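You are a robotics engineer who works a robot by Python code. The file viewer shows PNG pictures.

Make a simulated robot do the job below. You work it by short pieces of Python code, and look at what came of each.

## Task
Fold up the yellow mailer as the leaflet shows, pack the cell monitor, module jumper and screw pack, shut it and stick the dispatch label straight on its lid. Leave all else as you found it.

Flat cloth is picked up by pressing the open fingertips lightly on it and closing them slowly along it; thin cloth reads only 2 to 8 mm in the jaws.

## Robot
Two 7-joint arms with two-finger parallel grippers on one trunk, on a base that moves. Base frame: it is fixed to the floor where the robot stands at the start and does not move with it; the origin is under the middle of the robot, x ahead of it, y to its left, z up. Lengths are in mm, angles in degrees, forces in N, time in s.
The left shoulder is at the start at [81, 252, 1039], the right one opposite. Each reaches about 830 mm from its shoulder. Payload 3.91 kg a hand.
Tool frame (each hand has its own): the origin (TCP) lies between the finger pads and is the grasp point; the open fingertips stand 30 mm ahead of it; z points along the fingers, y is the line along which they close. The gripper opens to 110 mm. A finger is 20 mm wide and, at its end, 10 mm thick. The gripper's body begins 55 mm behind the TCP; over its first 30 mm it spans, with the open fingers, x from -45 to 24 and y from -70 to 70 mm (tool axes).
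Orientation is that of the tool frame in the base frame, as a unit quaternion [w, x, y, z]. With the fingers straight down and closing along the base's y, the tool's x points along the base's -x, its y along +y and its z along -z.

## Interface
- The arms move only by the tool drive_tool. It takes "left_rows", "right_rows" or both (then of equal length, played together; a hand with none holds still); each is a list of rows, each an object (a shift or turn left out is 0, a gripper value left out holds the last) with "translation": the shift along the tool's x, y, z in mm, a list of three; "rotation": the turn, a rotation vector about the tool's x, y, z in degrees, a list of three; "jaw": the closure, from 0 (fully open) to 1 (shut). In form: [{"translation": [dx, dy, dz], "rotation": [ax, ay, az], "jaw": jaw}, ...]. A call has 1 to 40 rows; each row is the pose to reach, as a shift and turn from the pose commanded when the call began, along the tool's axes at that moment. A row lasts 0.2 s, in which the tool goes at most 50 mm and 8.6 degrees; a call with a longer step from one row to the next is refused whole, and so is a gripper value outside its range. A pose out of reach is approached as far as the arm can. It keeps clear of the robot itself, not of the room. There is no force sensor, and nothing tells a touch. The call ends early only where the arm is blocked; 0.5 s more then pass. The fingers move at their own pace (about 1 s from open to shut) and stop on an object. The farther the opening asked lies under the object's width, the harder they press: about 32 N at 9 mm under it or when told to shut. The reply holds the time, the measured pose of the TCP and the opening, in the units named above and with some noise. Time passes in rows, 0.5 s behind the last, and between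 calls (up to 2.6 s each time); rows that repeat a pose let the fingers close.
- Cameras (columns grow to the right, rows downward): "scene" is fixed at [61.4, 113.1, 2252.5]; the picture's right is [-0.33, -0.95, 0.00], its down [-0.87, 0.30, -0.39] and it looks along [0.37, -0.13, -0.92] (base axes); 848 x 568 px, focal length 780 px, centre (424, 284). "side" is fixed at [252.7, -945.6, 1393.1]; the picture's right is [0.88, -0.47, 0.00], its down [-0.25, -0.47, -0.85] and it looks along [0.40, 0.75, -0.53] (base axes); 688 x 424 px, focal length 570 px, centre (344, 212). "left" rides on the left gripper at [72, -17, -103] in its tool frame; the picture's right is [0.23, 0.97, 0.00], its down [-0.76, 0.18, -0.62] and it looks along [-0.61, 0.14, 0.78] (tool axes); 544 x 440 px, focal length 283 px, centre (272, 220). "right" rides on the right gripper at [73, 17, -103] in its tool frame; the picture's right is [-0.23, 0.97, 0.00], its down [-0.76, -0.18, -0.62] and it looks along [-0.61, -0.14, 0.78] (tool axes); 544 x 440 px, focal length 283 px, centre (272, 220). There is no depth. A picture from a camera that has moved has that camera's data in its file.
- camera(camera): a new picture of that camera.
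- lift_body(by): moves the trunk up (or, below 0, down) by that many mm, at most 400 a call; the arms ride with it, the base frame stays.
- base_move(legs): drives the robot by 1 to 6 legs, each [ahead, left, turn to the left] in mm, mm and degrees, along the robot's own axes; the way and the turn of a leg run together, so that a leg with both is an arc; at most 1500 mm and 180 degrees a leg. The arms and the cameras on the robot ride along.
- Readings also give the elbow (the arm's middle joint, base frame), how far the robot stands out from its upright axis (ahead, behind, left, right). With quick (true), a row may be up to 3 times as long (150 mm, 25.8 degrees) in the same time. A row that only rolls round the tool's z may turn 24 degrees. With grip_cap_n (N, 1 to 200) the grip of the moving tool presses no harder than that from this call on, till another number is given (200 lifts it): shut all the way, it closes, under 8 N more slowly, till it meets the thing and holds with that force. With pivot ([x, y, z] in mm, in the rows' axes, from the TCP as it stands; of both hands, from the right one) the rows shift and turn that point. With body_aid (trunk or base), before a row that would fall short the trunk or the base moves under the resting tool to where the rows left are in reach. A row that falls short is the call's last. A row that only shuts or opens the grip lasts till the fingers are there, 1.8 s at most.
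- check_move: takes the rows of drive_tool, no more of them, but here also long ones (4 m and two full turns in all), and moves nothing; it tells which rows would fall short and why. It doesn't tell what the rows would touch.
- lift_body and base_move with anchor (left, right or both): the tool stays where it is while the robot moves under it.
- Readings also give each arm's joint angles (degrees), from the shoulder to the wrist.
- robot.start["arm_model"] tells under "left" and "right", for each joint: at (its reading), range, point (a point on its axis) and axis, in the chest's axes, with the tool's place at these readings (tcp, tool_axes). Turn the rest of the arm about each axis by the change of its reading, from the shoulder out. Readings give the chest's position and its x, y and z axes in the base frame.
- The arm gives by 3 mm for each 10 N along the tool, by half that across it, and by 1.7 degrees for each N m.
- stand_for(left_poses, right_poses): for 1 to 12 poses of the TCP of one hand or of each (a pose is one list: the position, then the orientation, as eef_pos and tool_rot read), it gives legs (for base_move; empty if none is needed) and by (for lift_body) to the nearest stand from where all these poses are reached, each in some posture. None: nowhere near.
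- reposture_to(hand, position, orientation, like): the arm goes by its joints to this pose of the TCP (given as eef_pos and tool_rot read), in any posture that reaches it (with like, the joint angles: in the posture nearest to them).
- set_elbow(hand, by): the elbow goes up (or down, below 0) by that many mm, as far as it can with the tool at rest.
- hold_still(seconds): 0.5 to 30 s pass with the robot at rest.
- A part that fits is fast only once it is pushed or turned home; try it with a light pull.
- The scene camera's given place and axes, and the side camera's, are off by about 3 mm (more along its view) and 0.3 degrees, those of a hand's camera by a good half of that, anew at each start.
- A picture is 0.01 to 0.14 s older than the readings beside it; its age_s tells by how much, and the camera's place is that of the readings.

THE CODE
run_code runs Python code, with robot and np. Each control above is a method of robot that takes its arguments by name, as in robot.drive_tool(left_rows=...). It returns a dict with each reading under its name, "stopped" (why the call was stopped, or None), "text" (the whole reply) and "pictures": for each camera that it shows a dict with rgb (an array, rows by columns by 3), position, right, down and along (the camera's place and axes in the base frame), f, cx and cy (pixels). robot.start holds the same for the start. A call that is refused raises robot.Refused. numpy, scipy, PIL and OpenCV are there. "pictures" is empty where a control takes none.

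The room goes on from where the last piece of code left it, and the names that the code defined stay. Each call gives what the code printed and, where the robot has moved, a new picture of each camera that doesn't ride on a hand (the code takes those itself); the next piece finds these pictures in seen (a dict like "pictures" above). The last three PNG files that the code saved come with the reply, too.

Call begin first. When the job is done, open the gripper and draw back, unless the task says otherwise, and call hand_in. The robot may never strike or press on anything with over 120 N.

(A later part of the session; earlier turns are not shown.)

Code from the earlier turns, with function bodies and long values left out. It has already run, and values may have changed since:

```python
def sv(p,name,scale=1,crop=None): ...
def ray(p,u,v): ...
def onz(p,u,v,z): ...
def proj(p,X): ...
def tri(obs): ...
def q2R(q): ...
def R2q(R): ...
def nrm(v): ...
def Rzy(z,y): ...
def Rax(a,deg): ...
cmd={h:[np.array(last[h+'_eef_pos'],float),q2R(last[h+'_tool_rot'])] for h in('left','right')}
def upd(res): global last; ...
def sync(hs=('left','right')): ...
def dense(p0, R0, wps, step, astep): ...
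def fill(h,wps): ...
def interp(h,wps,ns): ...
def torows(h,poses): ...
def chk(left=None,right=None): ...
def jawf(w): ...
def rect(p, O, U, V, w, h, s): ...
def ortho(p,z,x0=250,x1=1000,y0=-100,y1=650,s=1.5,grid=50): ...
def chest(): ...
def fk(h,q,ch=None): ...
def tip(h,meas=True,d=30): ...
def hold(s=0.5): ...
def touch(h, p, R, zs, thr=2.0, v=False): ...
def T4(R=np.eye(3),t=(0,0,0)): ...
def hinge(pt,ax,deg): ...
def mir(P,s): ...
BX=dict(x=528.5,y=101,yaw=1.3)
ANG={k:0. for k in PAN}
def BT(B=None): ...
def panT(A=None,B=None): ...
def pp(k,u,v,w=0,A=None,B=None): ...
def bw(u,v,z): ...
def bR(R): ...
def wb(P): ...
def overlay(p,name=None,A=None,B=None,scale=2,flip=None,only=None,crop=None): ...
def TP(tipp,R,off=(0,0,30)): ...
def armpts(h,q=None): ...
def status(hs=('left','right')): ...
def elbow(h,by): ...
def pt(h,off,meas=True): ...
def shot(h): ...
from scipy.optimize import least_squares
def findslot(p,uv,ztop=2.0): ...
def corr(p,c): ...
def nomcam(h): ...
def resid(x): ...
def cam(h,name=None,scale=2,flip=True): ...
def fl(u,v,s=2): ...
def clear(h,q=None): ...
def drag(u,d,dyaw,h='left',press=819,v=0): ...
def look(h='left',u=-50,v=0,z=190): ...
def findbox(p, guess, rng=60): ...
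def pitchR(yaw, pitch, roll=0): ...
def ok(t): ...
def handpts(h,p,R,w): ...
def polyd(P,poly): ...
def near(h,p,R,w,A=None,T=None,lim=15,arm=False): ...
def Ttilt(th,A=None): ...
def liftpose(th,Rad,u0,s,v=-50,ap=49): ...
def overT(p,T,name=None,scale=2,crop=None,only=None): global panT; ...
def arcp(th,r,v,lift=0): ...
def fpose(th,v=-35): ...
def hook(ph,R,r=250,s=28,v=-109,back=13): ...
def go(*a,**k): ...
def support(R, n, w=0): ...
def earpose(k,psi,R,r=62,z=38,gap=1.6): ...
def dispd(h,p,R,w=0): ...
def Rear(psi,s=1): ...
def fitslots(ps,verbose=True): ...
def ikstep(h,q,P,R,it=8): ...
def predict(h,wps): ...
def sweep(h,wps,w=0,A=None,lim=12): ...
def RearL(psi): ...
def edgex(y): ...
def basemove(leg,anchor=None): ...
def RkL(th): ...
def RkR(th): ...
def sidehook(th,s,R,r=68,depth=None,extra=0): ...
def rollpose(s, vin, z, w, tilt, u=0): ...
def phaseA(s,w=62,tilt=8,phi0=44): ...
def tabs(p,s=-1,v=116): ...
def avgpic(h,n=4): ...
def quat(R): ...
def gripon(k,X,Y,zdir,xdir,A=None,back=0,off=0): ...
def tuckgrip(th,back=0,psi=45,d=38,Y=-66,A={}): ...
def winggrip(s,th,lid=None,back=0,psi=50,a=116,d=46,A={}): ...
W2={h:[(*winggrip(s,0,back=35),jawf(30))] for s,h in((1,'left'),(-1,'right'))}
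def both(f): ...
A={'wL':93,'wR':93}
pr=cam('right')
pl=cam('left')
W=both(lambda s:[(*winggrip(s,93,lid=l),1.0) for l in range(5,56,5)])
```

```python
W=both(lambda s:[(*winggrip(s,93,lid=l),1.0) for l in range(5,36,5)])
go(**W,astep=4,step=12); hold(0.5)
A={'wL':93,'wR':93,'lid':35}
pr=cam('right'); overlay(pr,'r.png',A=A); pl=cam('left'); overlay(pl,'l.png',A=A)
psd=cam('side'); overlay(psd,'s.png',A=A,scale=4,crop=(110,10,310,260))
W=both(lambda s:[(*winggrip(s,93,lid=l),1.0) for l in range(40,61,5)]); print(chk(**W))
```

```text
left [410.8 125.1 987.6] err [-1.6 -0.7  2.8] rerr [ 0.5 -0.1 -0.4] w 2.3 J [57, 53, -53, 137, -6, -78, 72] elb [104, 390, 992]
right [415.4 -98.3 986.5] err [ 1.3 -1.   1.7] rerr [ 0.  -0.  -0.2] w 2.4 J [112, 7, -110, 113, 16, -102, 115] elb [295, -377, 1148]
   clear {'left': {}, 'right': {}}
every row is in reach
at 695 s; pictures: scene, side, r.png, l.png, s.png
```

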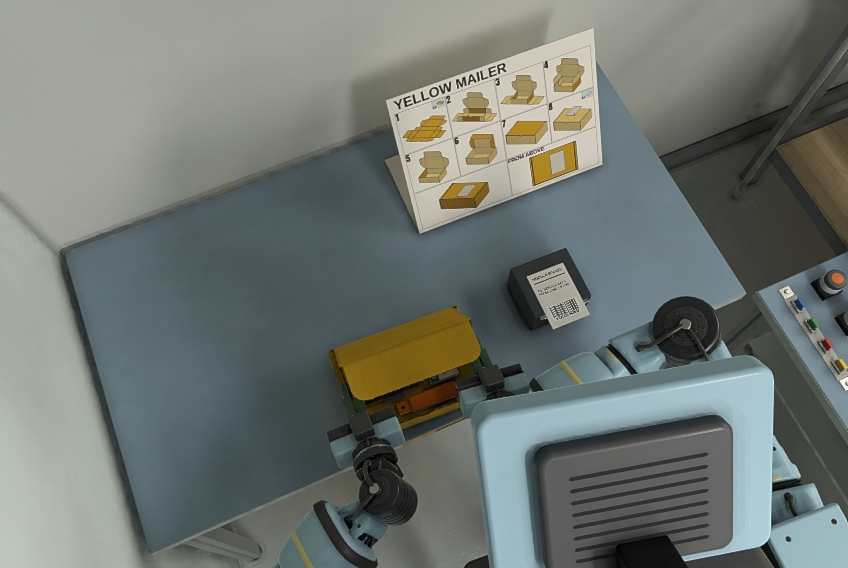

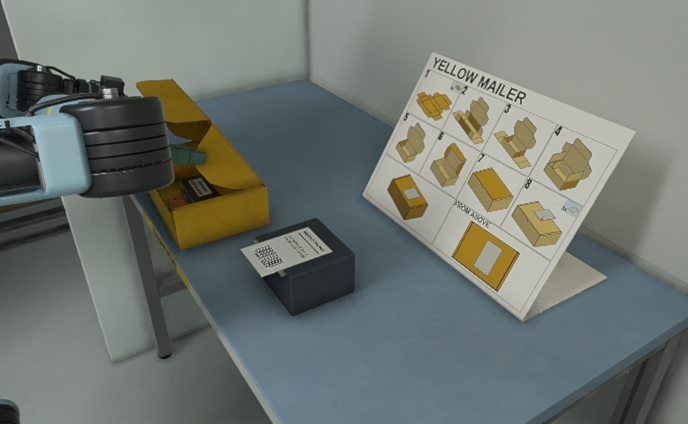

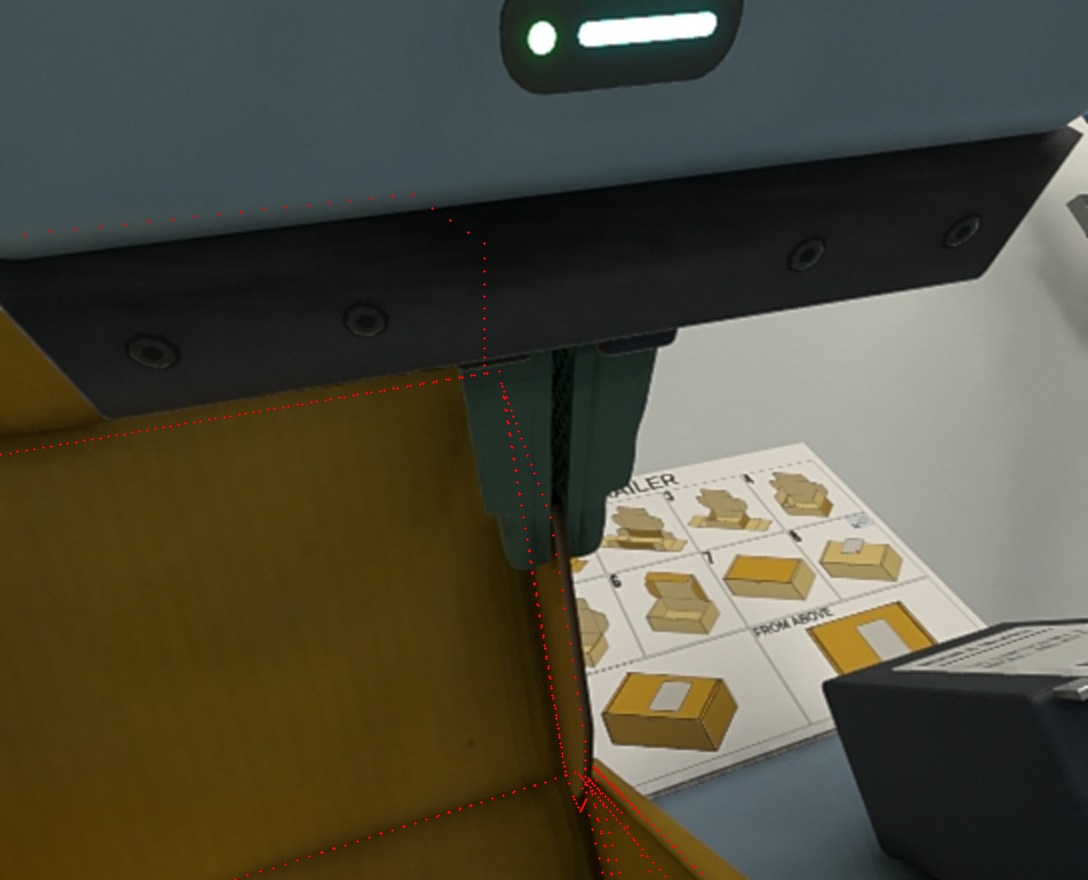

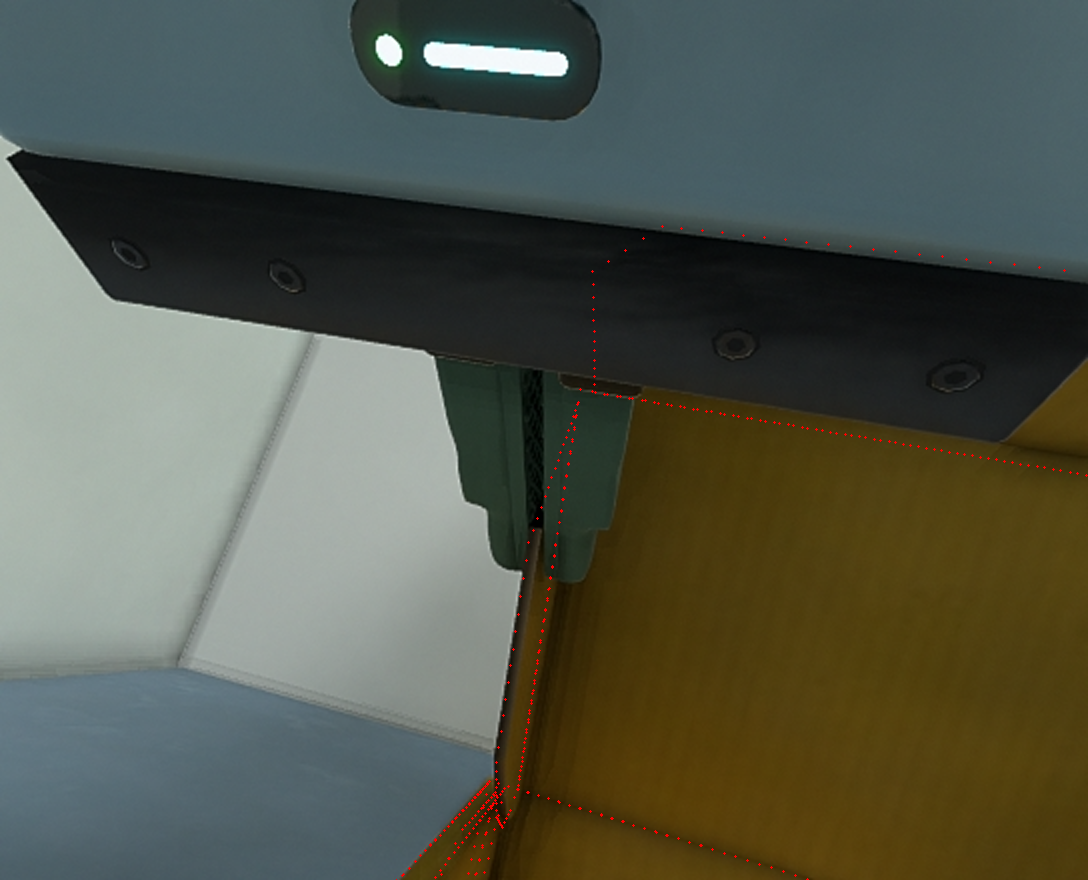

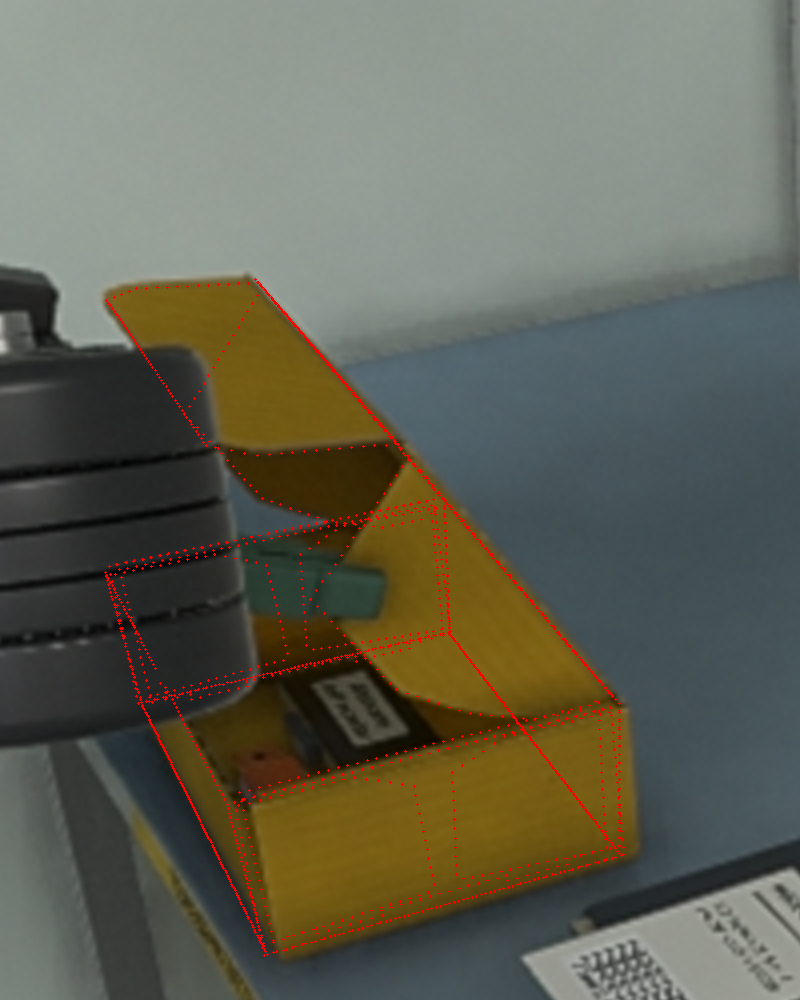

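```python
for s,h in((1,'left'),(-1,'right')): print(near(h,*winggrip(s,93,lid=60),16,A={'wL':93,'wR':93,'lid':60},lim=30))
go(**W,astep=4,step=12); hold(0.5)
A={'wL':93,'wR':93,'lid':60}
psd=cam('side'); overlay(psd,'s0.png',A=A,scale=4,crop=(110,60,310,260))
go(**both(lambda s:[(None,None,jawf(16))]),grip_cap_n=200); hold(1.0); status()
psd=cam('side'); overlay(psd,'s.png',A=A,scale=4,crop=(110,60,310,260))
pl=cam('left'); overlay(pl,'l.png',A=A)
```

```text
{'fing-front': 14, 'fing-feL': 16, 'fing-sideL': 14, 'fing-spL': 13, 'fing-inL': 13, 'fing-wL': 7, 'body-front': 30, 'body-tuck': 13}
{'fing-front': 14, 'fing-feR': 16, 'fing-sideR': 14, 'fing-spR': 13, 'fing-inR': 13, 'fing-wR': 7, 'body-front': 30, 'body-tuck': 13}
left [387.  124.2 926.3] err [-0.7 -1.4  3.2] rerr [ 0.3 -0.5  0.3] w 2.3 J [40, 51, -60, 125, -60, -67, 98] elb [46, 383, 949]
right [391.  -98.3 924.1] err [ 1.7 -0.9  1. ] rerr [ 0.1 -0.  -0.3] w 2.1 J [99, 1, -124, 103, -18, -114, 122] elb [280, -346, 1063]
   clear {'left': {'table': 40}, 'right': {'table': 49}}
left [387.  123.7 924.7] err [-0.7 -1.9  1.6] rerr [0.3 0.2 0. ] w 16.0 J [40, 51, -60, 125, -59, -66, 98] elb [46, 383, 949]
right [390.5 -97.5 923.2] err [ 1.2 -0.1  0.1] rerr [-0.3 -0.2 -0.1] w 16.3 J [99, 1, -125, 103, -18, -114, 121] elb [280, -346, 1063]
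   clear {'left': {'table': 39}, 'right': {'table': 48}}
left [387.2 123.9 925.1] err [-0.5 -1.7  2. ] rerr [ 0.3  0.2 -0. ] w 16.0 J [40, 51, -60, 125, -59, -66, 98] elb [46, 383, 949]
right [390.5 -97.5 923.3] err [ 1.2 -0.1  0.2] rerr [-0.3 -0.2 -0.1] w 16.3 J [99, 1, -125, 103, -18, -114, 121] elb [280, -346, 1063]
   clear {'left': {'table': 40}, 'right': {'table': 48}}
at 700 s; pictures: scene, side, s0.png, s.png, l.png
```

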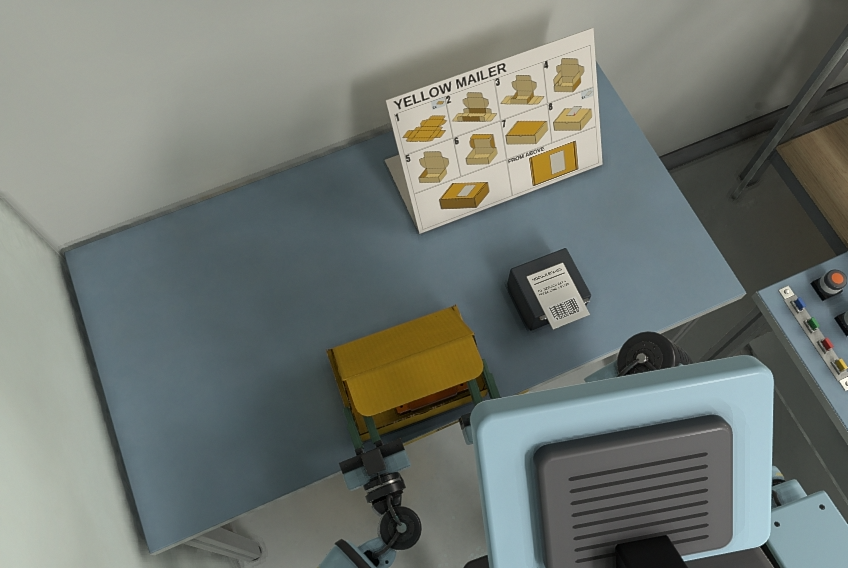

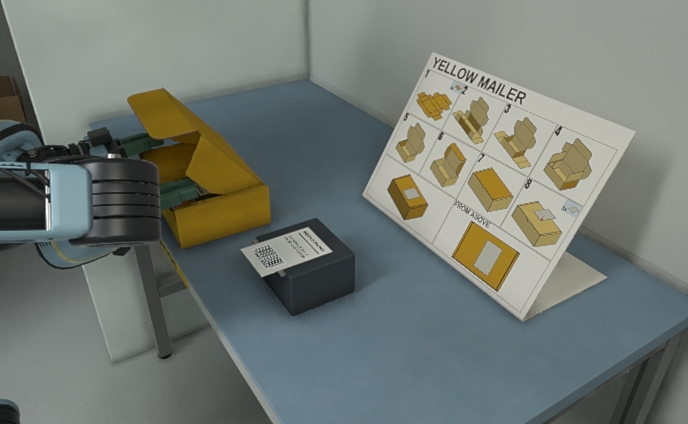

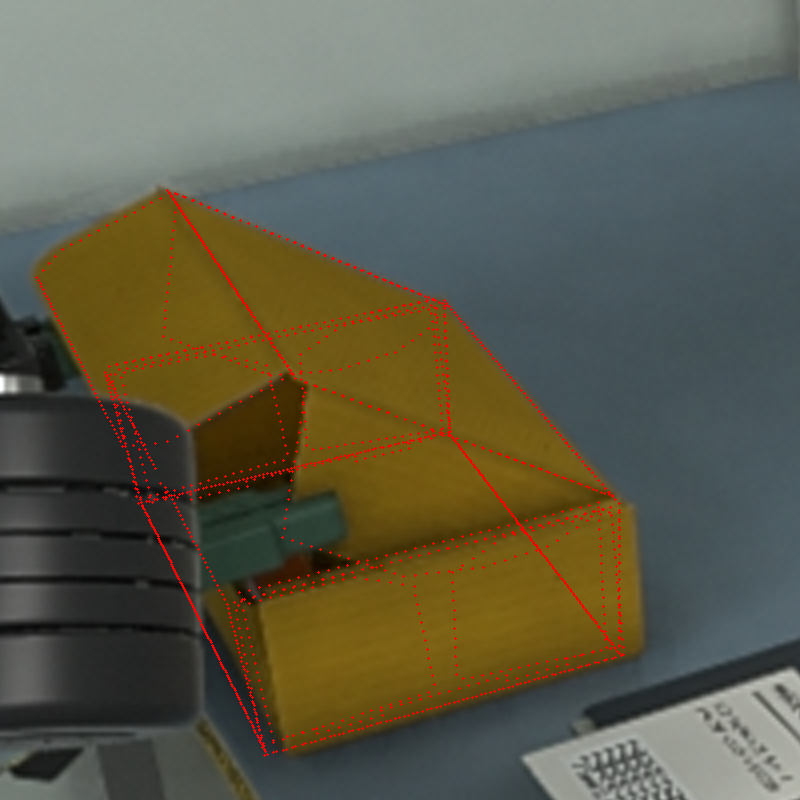

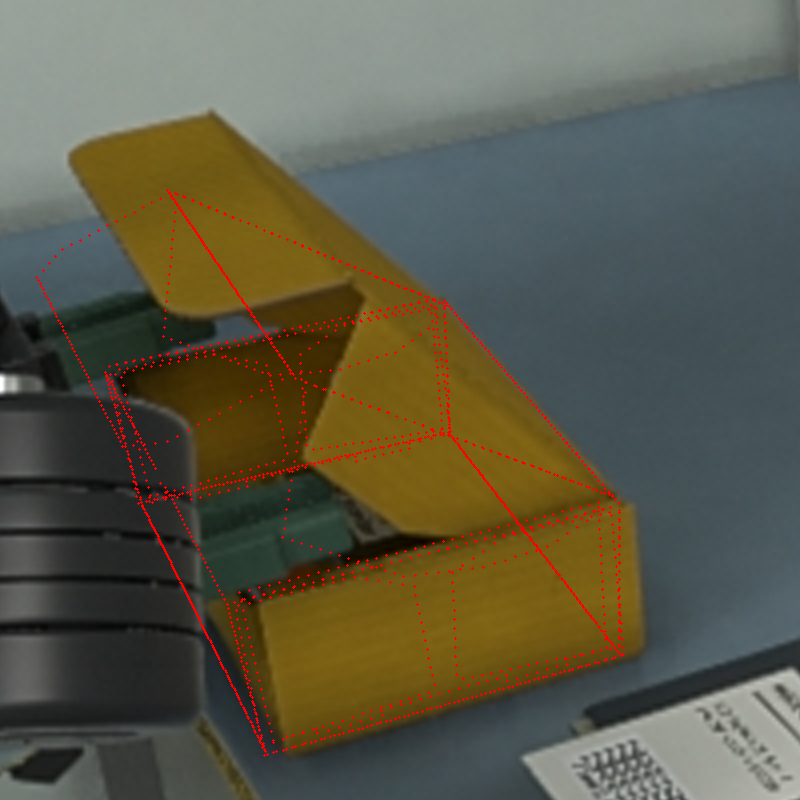

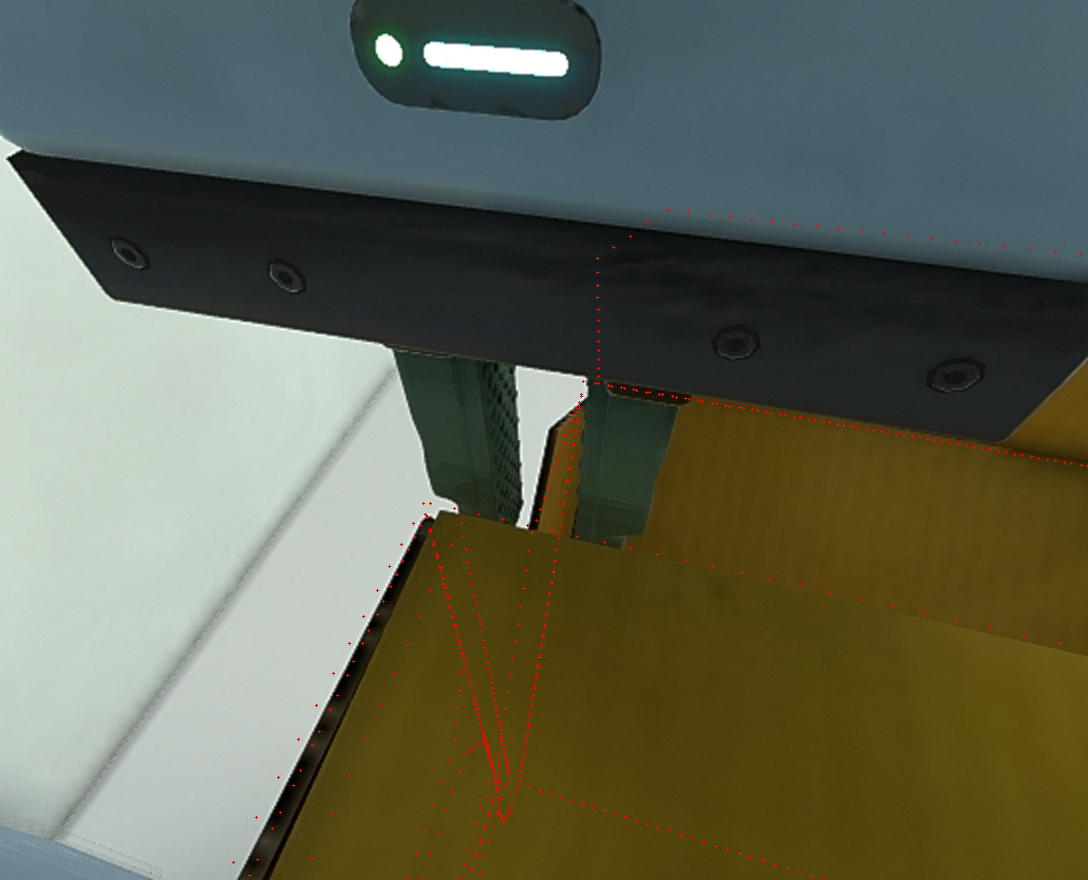

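```python
BX['x']+=6; ANG.update(back=90,lid=35,wL=87,wR=87,tuck=53)
W={}
for s,h in((1,'left'),(-1,'right')):
    P,R,j=cmd[h][0].copy(),cmd[h][1].copy(),None
    R2=pitchR(-s*35,25); R3=pitchR(-s*70,50)
    W[h]=[(P+[-12,0,6],R,None),(P+[-12,s*50,20],R,None),(TP(bw(-45,s*175,150),R2),R2,None),(TP(bw(-30,s*150,190),R3),R3,jawf(100))]
    print(h,sweep(h,W[h][:3],16,lim=25),sweep(h,W[h],100,lim=0),predict(h,W[h]))
print(chk(**W))
```

```text
left {'fing-front': 18, 'fing-feL': 20, 'fing-sideL': 17, 'fing-spL': 17, 'fing-inL': 17, 'fing-wL': 13} {} ({'table': 51, 'lwall': 51}, [93, 68, -61, 104, 109, -69, -39], array([ 109.,  438., 1123.]))
right {'fing-front': 18, 'fing-feR': 20, 'fing-sideR': 17, 'fing-spR': 17, 'fing-inR': 17, 'fing-wR': 14} {} ({'table': 64}, [160, 13, -147, 107, 21, 16, 98], array([ 209., -425., 1382.]))
every row is in reach
at 700 s; pictures: scene, side
```

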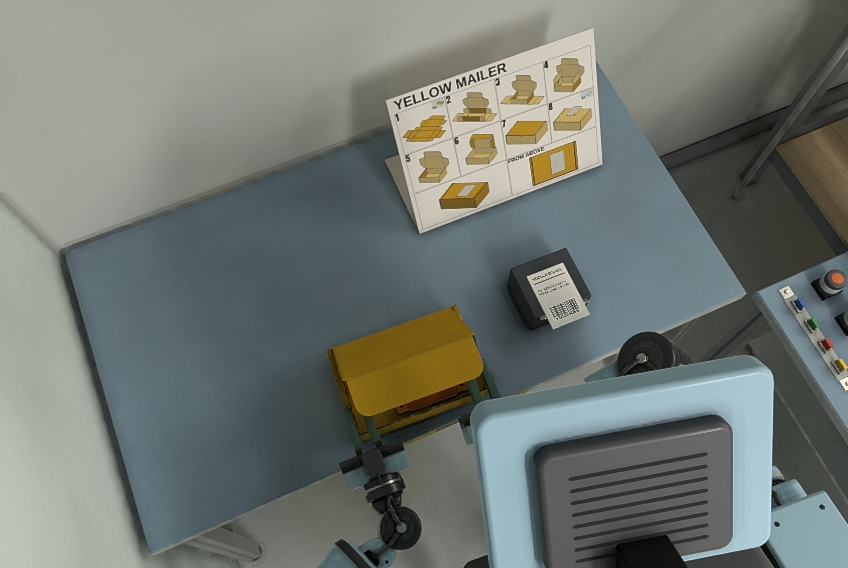

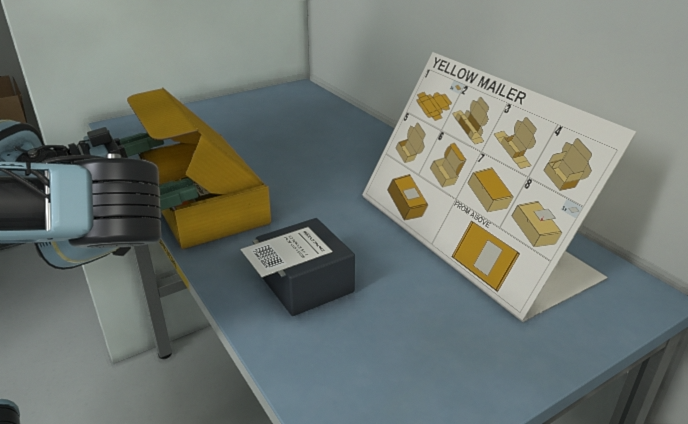

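```python
R2=pitchR(20,30)
W['right']=W['right'][:2]+[(TP(bw(-70,-175,150),R2),R2,None),(TP(bw(-90,-150,160),R2),R2,jawf(100))]
print(sweep('right',W['right'][:3],16,lim=25),predict('right',W['right']),chk(**W))
go(**W,step=20)
pr=cam('right'); overlay(pr,'r.png'); pl=cam('left'); overlay(pl,'l.png')
psd=cam('side'); overlay(psd,'s.png',scale=4,crop=(110,60,310,260))
```

```text
{'fing-front': 18, 'fing-feR': 20, 'fing-sideR': 17, 'fing-spR': 17, 'fing-inR': 17, 'fing-wR': 14} ({'table': 64}, [119, 26, -111, 137, 18, -83, 105], array([ 273., -486., 1180.])) every row is in reach
left [ 420.8  181.2 1033.5] err [-0.2 -1.2  0.5] rerr [ 0.2  0.1 -0.2] w 99.5 J [93, 68, -61, 104, 109, -69, -38] elb [112, 438, 1122]
right [ 346.4 -143.2  995.9] err [0.8 2.  0.9] rerr [-0.1  0.1 -0.4] w 100.2 J [104, 29, -96, 137, 16, -88, 90] elb [264, -501, 1100]
   clear {'left': {'lwall': 51}, 'right': {}}
at 704 s; pictures: scene, side, r.png, l.png, s.png
```

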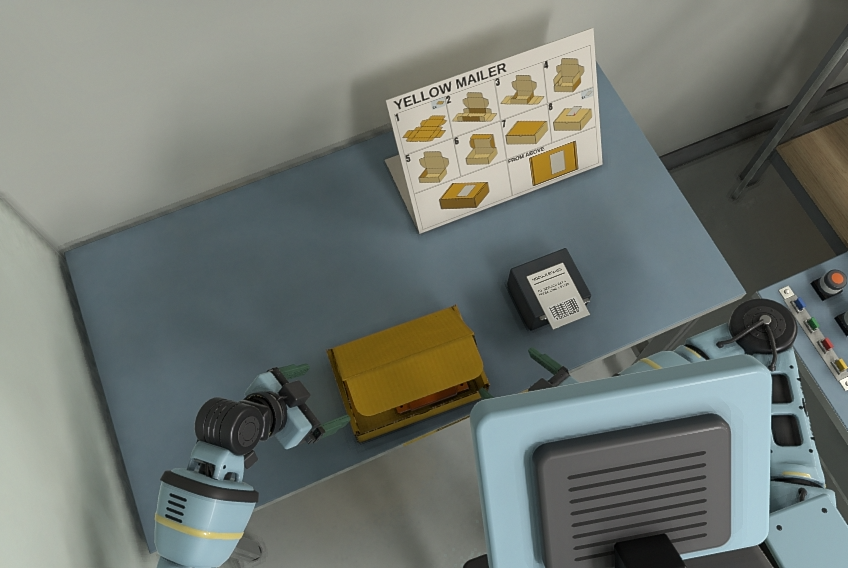

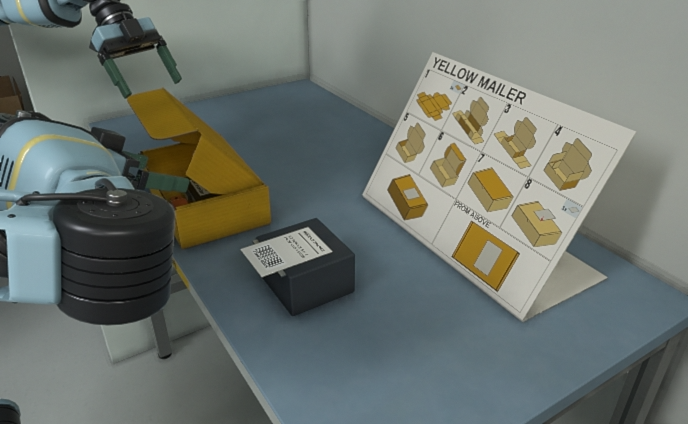

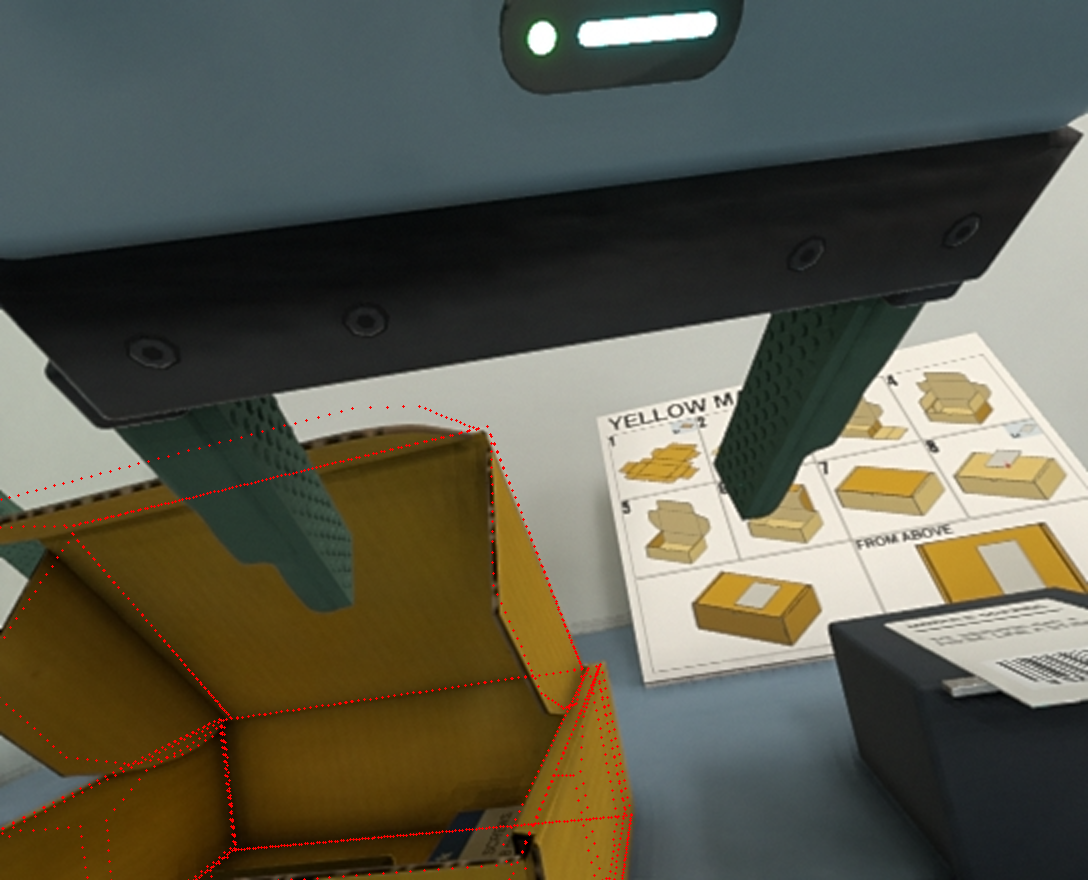

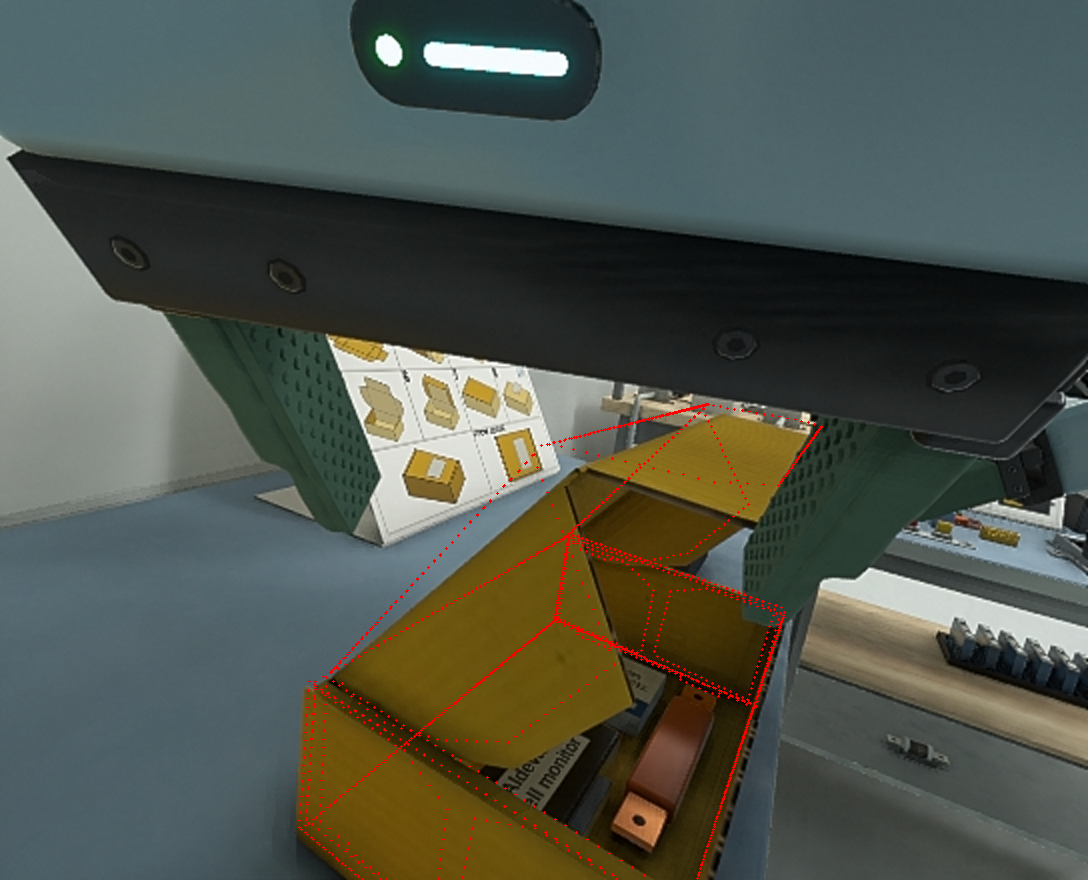

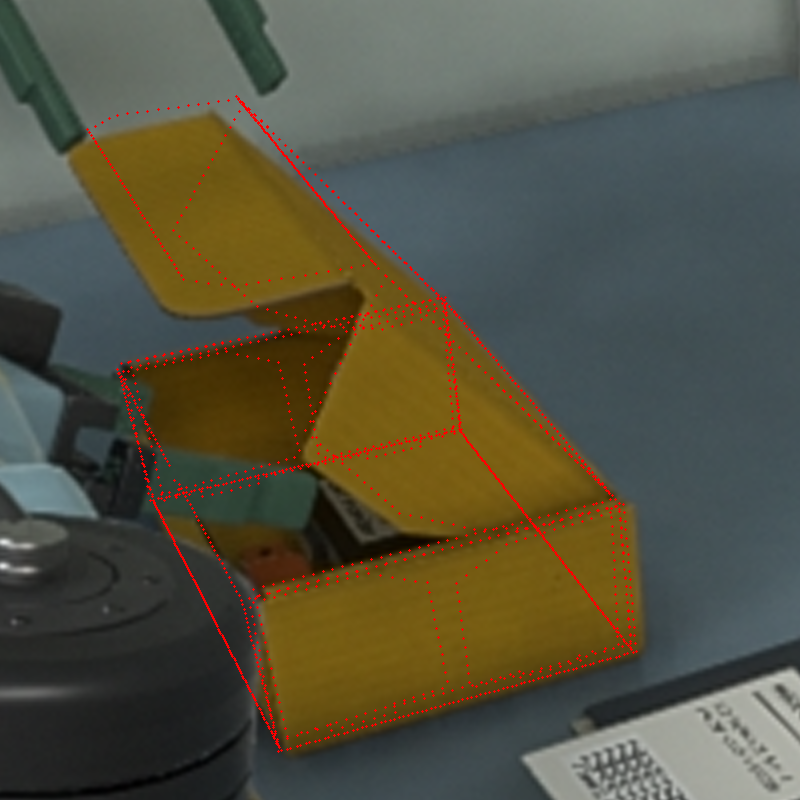

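```python
def fitm(obs,names,prior={}):
    def un(x):
        B=dict(BX);A={}
        for n,v in zip(names,x):
            if n in B: B[n]=v
            else: A[n]=v
        return A,B
    x0=np.array([BX[n] if n in BX else ANG[n] for n in names],float)
    def f(x):
        A,B=un(x); T=panT(A,B); r=[]
        for p,k,(X,Y,Z),(a,b) in obs:
            q=proj(p,(T[k]@np.array([X,Y,Z,1.]))[None,:3])[0]; r+=list(q-np.array(fl(a,b)))
        return np.r_[r,[(x[i]-x0[i])/prior.get(n,30) for i,n in enumerate(names)]]
    s=least_squares(f,x0,loss='soft_l1'); A,B=un(s.x)
    print(dict(zip(names,s.x.round(1))),'res',np.round(s.fun[:2*len(obs)].reshape(-1,2),1).tolist())
    return A,B
obs=[(pl,'lid',(313.6,114.1,-0.8),(580,471)),(pl,'wL',(285.84,181.63,-.8),(632,706)),(pl,'wL',(228.3,181.6,-.8),(503,769)),
(pl,'sideL',(82.4,202,-1.6),(305,689)),(pl,'sideL',(82.4,123.5,-1.6),(297,835)),
(pr,'lid',(313.6,-114.1,-0.8),(486,433)),(pr,'wR',(285.84,-181.63,-.8),(494,610)),(pr,'wR',(228.3,-181.6,-.8),(545,710)),(pr,'wL',(228.3,181.6,-.8),(63,775)),
(pr,'sideR',(82.4,-202,-1.6),(605,664)),(pr,'sideR',(82.4,-123.5,-1.6),(633,818)),(pr,'sideR',(-82.4,-202,-1.6),(535,836))]
A,B=fitm(obs,['x','y','yaw','back','lid','wL','wR'],{'back':2})
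BX.update(B); ANG.update(A)
overlay(pr,'r.png'); overlay(pl,'l.png'); overlay(psd,'s.png',scale=4,crop=(110,60,310,260))
```

```text
{'x': np.float64(459.5), 'y': np.float64(14.2), 'yaw': np.float64(1.4), 'back': np.float64(91.9), 'lid': np.float64(36.8), 'wL': np.float64(83.8), 'wR': np.float64(88.4)} res [[4.8, 0.3], [1.4, 1.5], [-4.0, -0.1], [-0.6, 1.4], [0.2, -0.4], [0.0, -2.3], [-0.8, -1.3], [0.5, -0.5], [6.2, -0.9], [1.4, 0.5], [0.1, 2.4], [-0.9, -3.7]]
at 704 s; pictures: r.png, l.png, s.png
```

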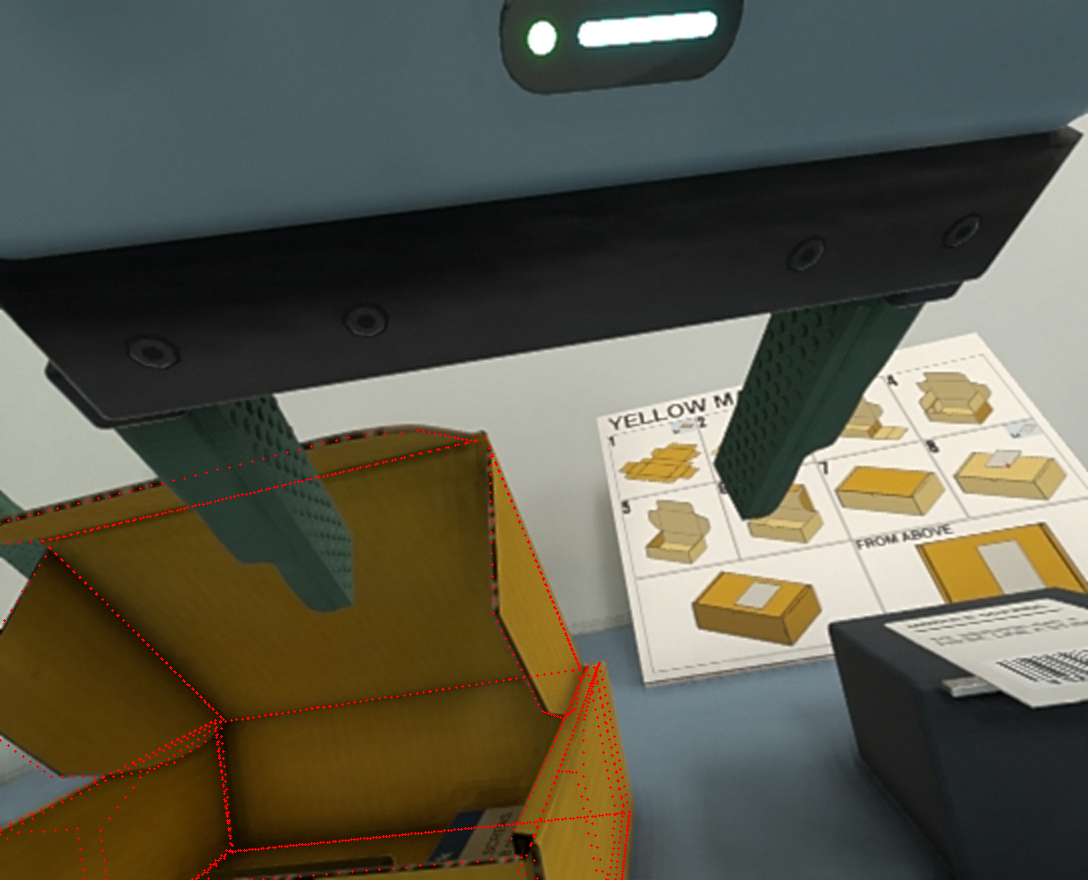

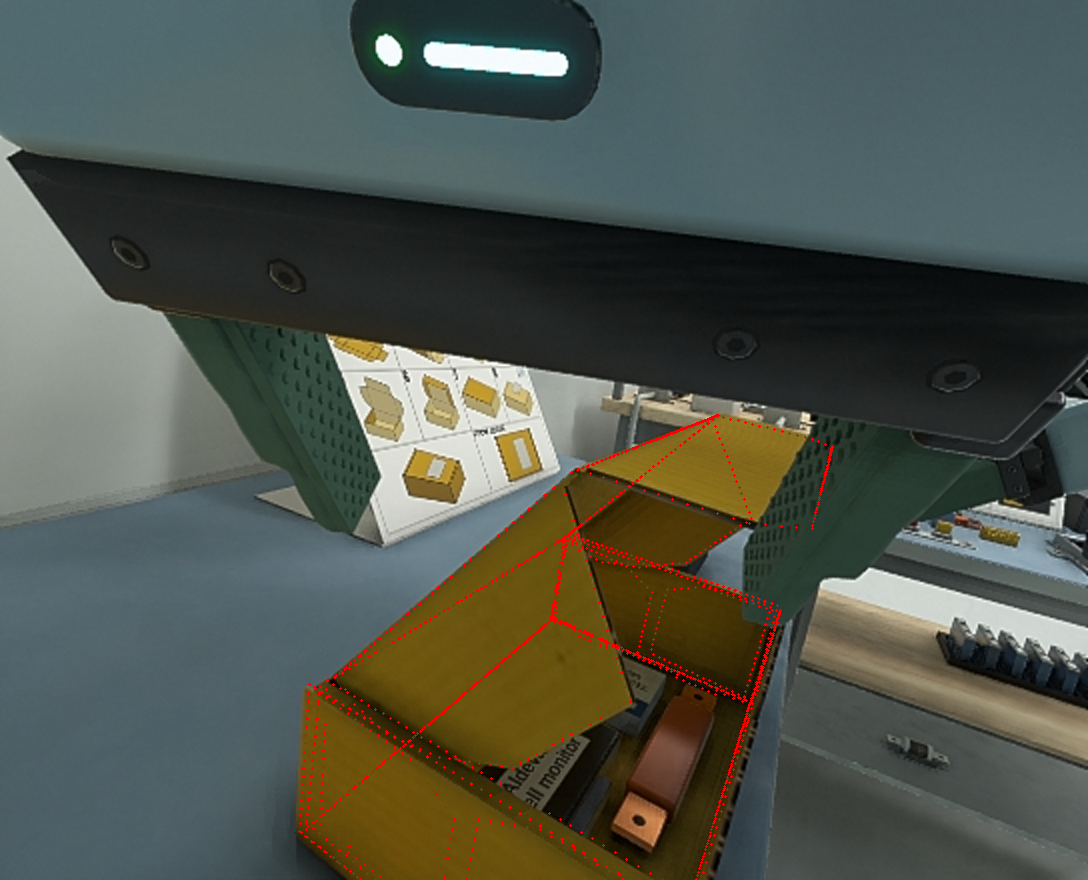

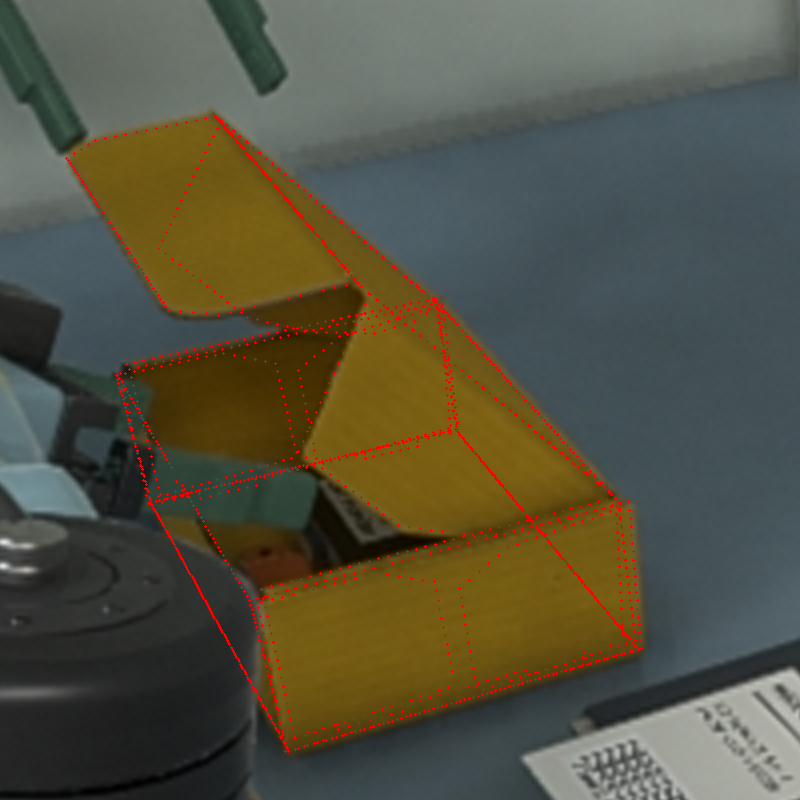

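```python
ANG.update(back=90.5,lid=38.2,wL=87,wR=87)
def pushon(k,X,Y,R,A,gap=0):
    T=panT(A)[k]; n=-T[:3,2]; p=(T@np.array([X,Y,-1.8,1.]))[:3]
    h=9*abs(n@R[:,0])+9*abs(n@R[:,1])
    return (TP(p+n*(h+gap),R),R,1.0)
RL=pitchR(-90,55); RT=pitchR(20,32)
def lidp(g,gap=0,a=115,v=65): return pushon('lid',158+a,v,RL,{'lid':g-0.5},gap)
def tuckp(g,th,d,gap=0,v=-35): return pushon('tuck',315.3+d,v,RT,{'lid':g-0.5,'tuck':th},gap+1.5*np.sin(np.radians(th)))
PATH=[(50,53,56),(51,63,55),(52,73,54),(53,83,52),(55,92,50),(58,98,48),(61,101,46)]
wl=[(TP(bw(40,120,215),RL),RL,1.0),lidp(39,25),lidp(39,3)]
wr=[(TP(bw(-130,-100,215),RT),RT,1.0),tuckp(50,53,56,35)]
print(sweep('left',wl,0,lim=25),predict('left',wl+[lidp(g) for g in(50,60,70,80,90)]),chk(left=wl+[lidp(g) for g in(50,60,70,80,90)]))
print(sweep('right',wr,100,lim=25),predict('right',wr+[tuckp(*p) for p in PATH]),chk(right=wr+[tuckp(*p) for p in PATH]))
for g,th,d in PATH+[(65,101,40),(68,100,34)]:
    A={'lid':g-.5,'tuck':th}; T=panT(A)
    print(g,th,'tip',wb((T['tuck']@np.array([387,0,-1.8,1]))[:3]).round(),near('left',*lidp(g)[:2],0,A=A,lim=20),near('right',*tuckp(g,th,d)[:2],0,A=A,lim=20))
```

```text
{'fing-lid': 3, 'fing-wL': 18, 'fing-tuck': 20} ({'lwall': 50}, [88, 53, -67, 98, 101, -70, -51], array([ 172.,  387., 1075.])) every row is in reach
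{'fing-tuck': 3} ({}, [100, 9, -100, 117, 14, -87, 93], array([ 286., -388., 1078.])) every row is in reach
50 53 tip [-111.   -0.  164.] {'fing-lid': 1} {'fing-tuck': 2}
51 63 tip [-108.    0.  148.] {'fing-lid': 1} {'fing-tuck': 2}
52 73 tip [-103.    0.  134.] {'fing-lid': 1} {'fing-tuck': 3}
53 83 tip [-96.   0. 121.] {'fing-lid': 1} {'fing-tuck': 3}
55 92 tip [-89.   0. 107.] {'fing-lid': 1} {'fing-tuck': 3}
58 98 tip [-83.  -0.  95.] {'fing-lid': 1} {'fing-tuck': 3}
61 101 tip [-80.  -0.  85.] {'fing-lid': 1} {'fing-tuck': 3}
65 101 tip [-80.   0.  73.] {'fing-lid': 1} {'fing-tuck': 3}
68 100 tip [-81.  -0.  65.] {'fing-lid': 1} {'fing-front': 18, 'fing-tuck': 3}
at 704 s; pictures: scene, side
```

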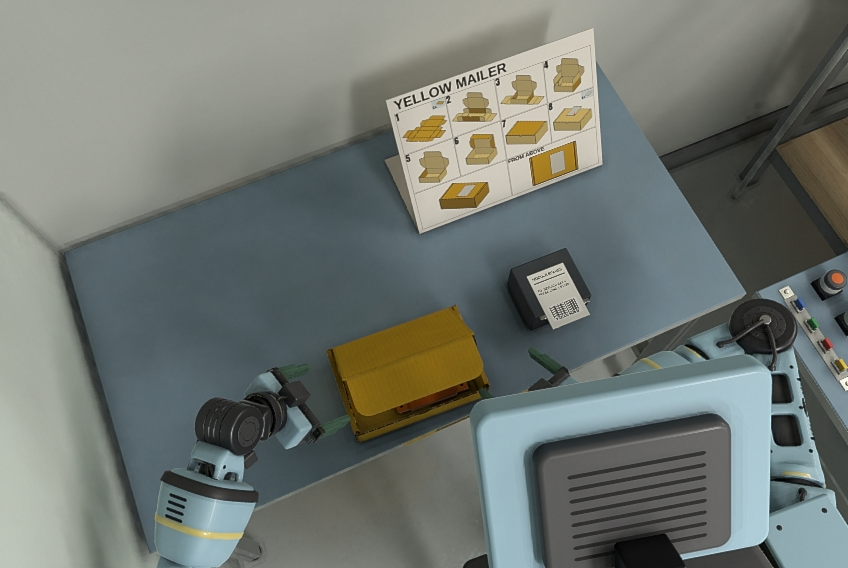

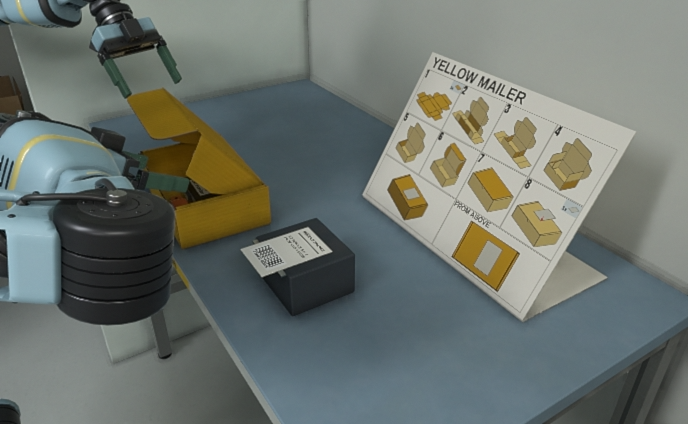

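```python
go(left=[(None,None,1.0)],right=[(None,None,1.0)])
go(left=wl[:2],step=25); go(left=wl[2:]+[lidp(g) for g in(42,46,50)],step=8)
ANG['lid']=49.5
wr=[(TP(bw(-140,-100,215),RT),RT,1.0),tuckp(50,53,56,30),tuckp(50,53,56,4)]
print(sweep('right',wr,0,lim=25))
go(right=wr[:2],step=25); go(right=wr[2:],step=10)
pl=cam('left'); overlay(pl,'l.png'); psd=cam('side'); overlay(psd,'s.png',scale=4,crop=(110,60,310,260))
```

```text
left [ 420.9  181.4 1033.5] err [-0.1 -1.   0.5] rerr [ 0.3 -0.1 -0. ] w 0.2 J [93, 68, -61, 104, 108, -68, -38] elb [111, 436, 1124]
right [ 345.7 -144.6  995.7] err [0.1 0.6 0.7] rerr [-0.2  0.2 -0.3] w 0.0 J [104, 29, -97, 137, 15, -88, 90] elb [262, -502, 1107]
   clear {'left': {'lwall': 51}, 'right': {}}
left [ 495.    95.7 1035.9] err [ 0.7 -1.6  0.2] rerr [-0.1  0.2  0.2] w 0.2 J [102, 42, -65, 79, 106, -84, -53] elb [226, 344, 1120]
   clear {'left': {}}
left [ 457.6   95.  1005.9] err [ 0.4 -1.4  0.2] rerr [-0.1  0.   0.2] w 0.2 J [96, 48, -64, 91, 105, -79, -49] elb [200, 372, 1103]
   clear {'left': {}}
{'fing-tuck': 6}
right [ 333.8  -32.2 1040.3] err [ 1.1  0.5 -0.2] rerr [-0.3 -0.1 -0.4] w 0.0 J [107, 7, -90, 124, 26, -97, 90] elb [293, -375, 1128]
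   clear {'right': {}}
right [ 339.9  -32.5 1015.1] err [ 1.3  0.1 -0. ] rerr [-0.2 -0.2 -0.4] w 0.0 J [105, 8, -93, 123, 22, -94, 91] elb [294, -378, 1116]
   clear {'right': {}}
at 713 s; pictures: scene, side, l.png, s.png
```

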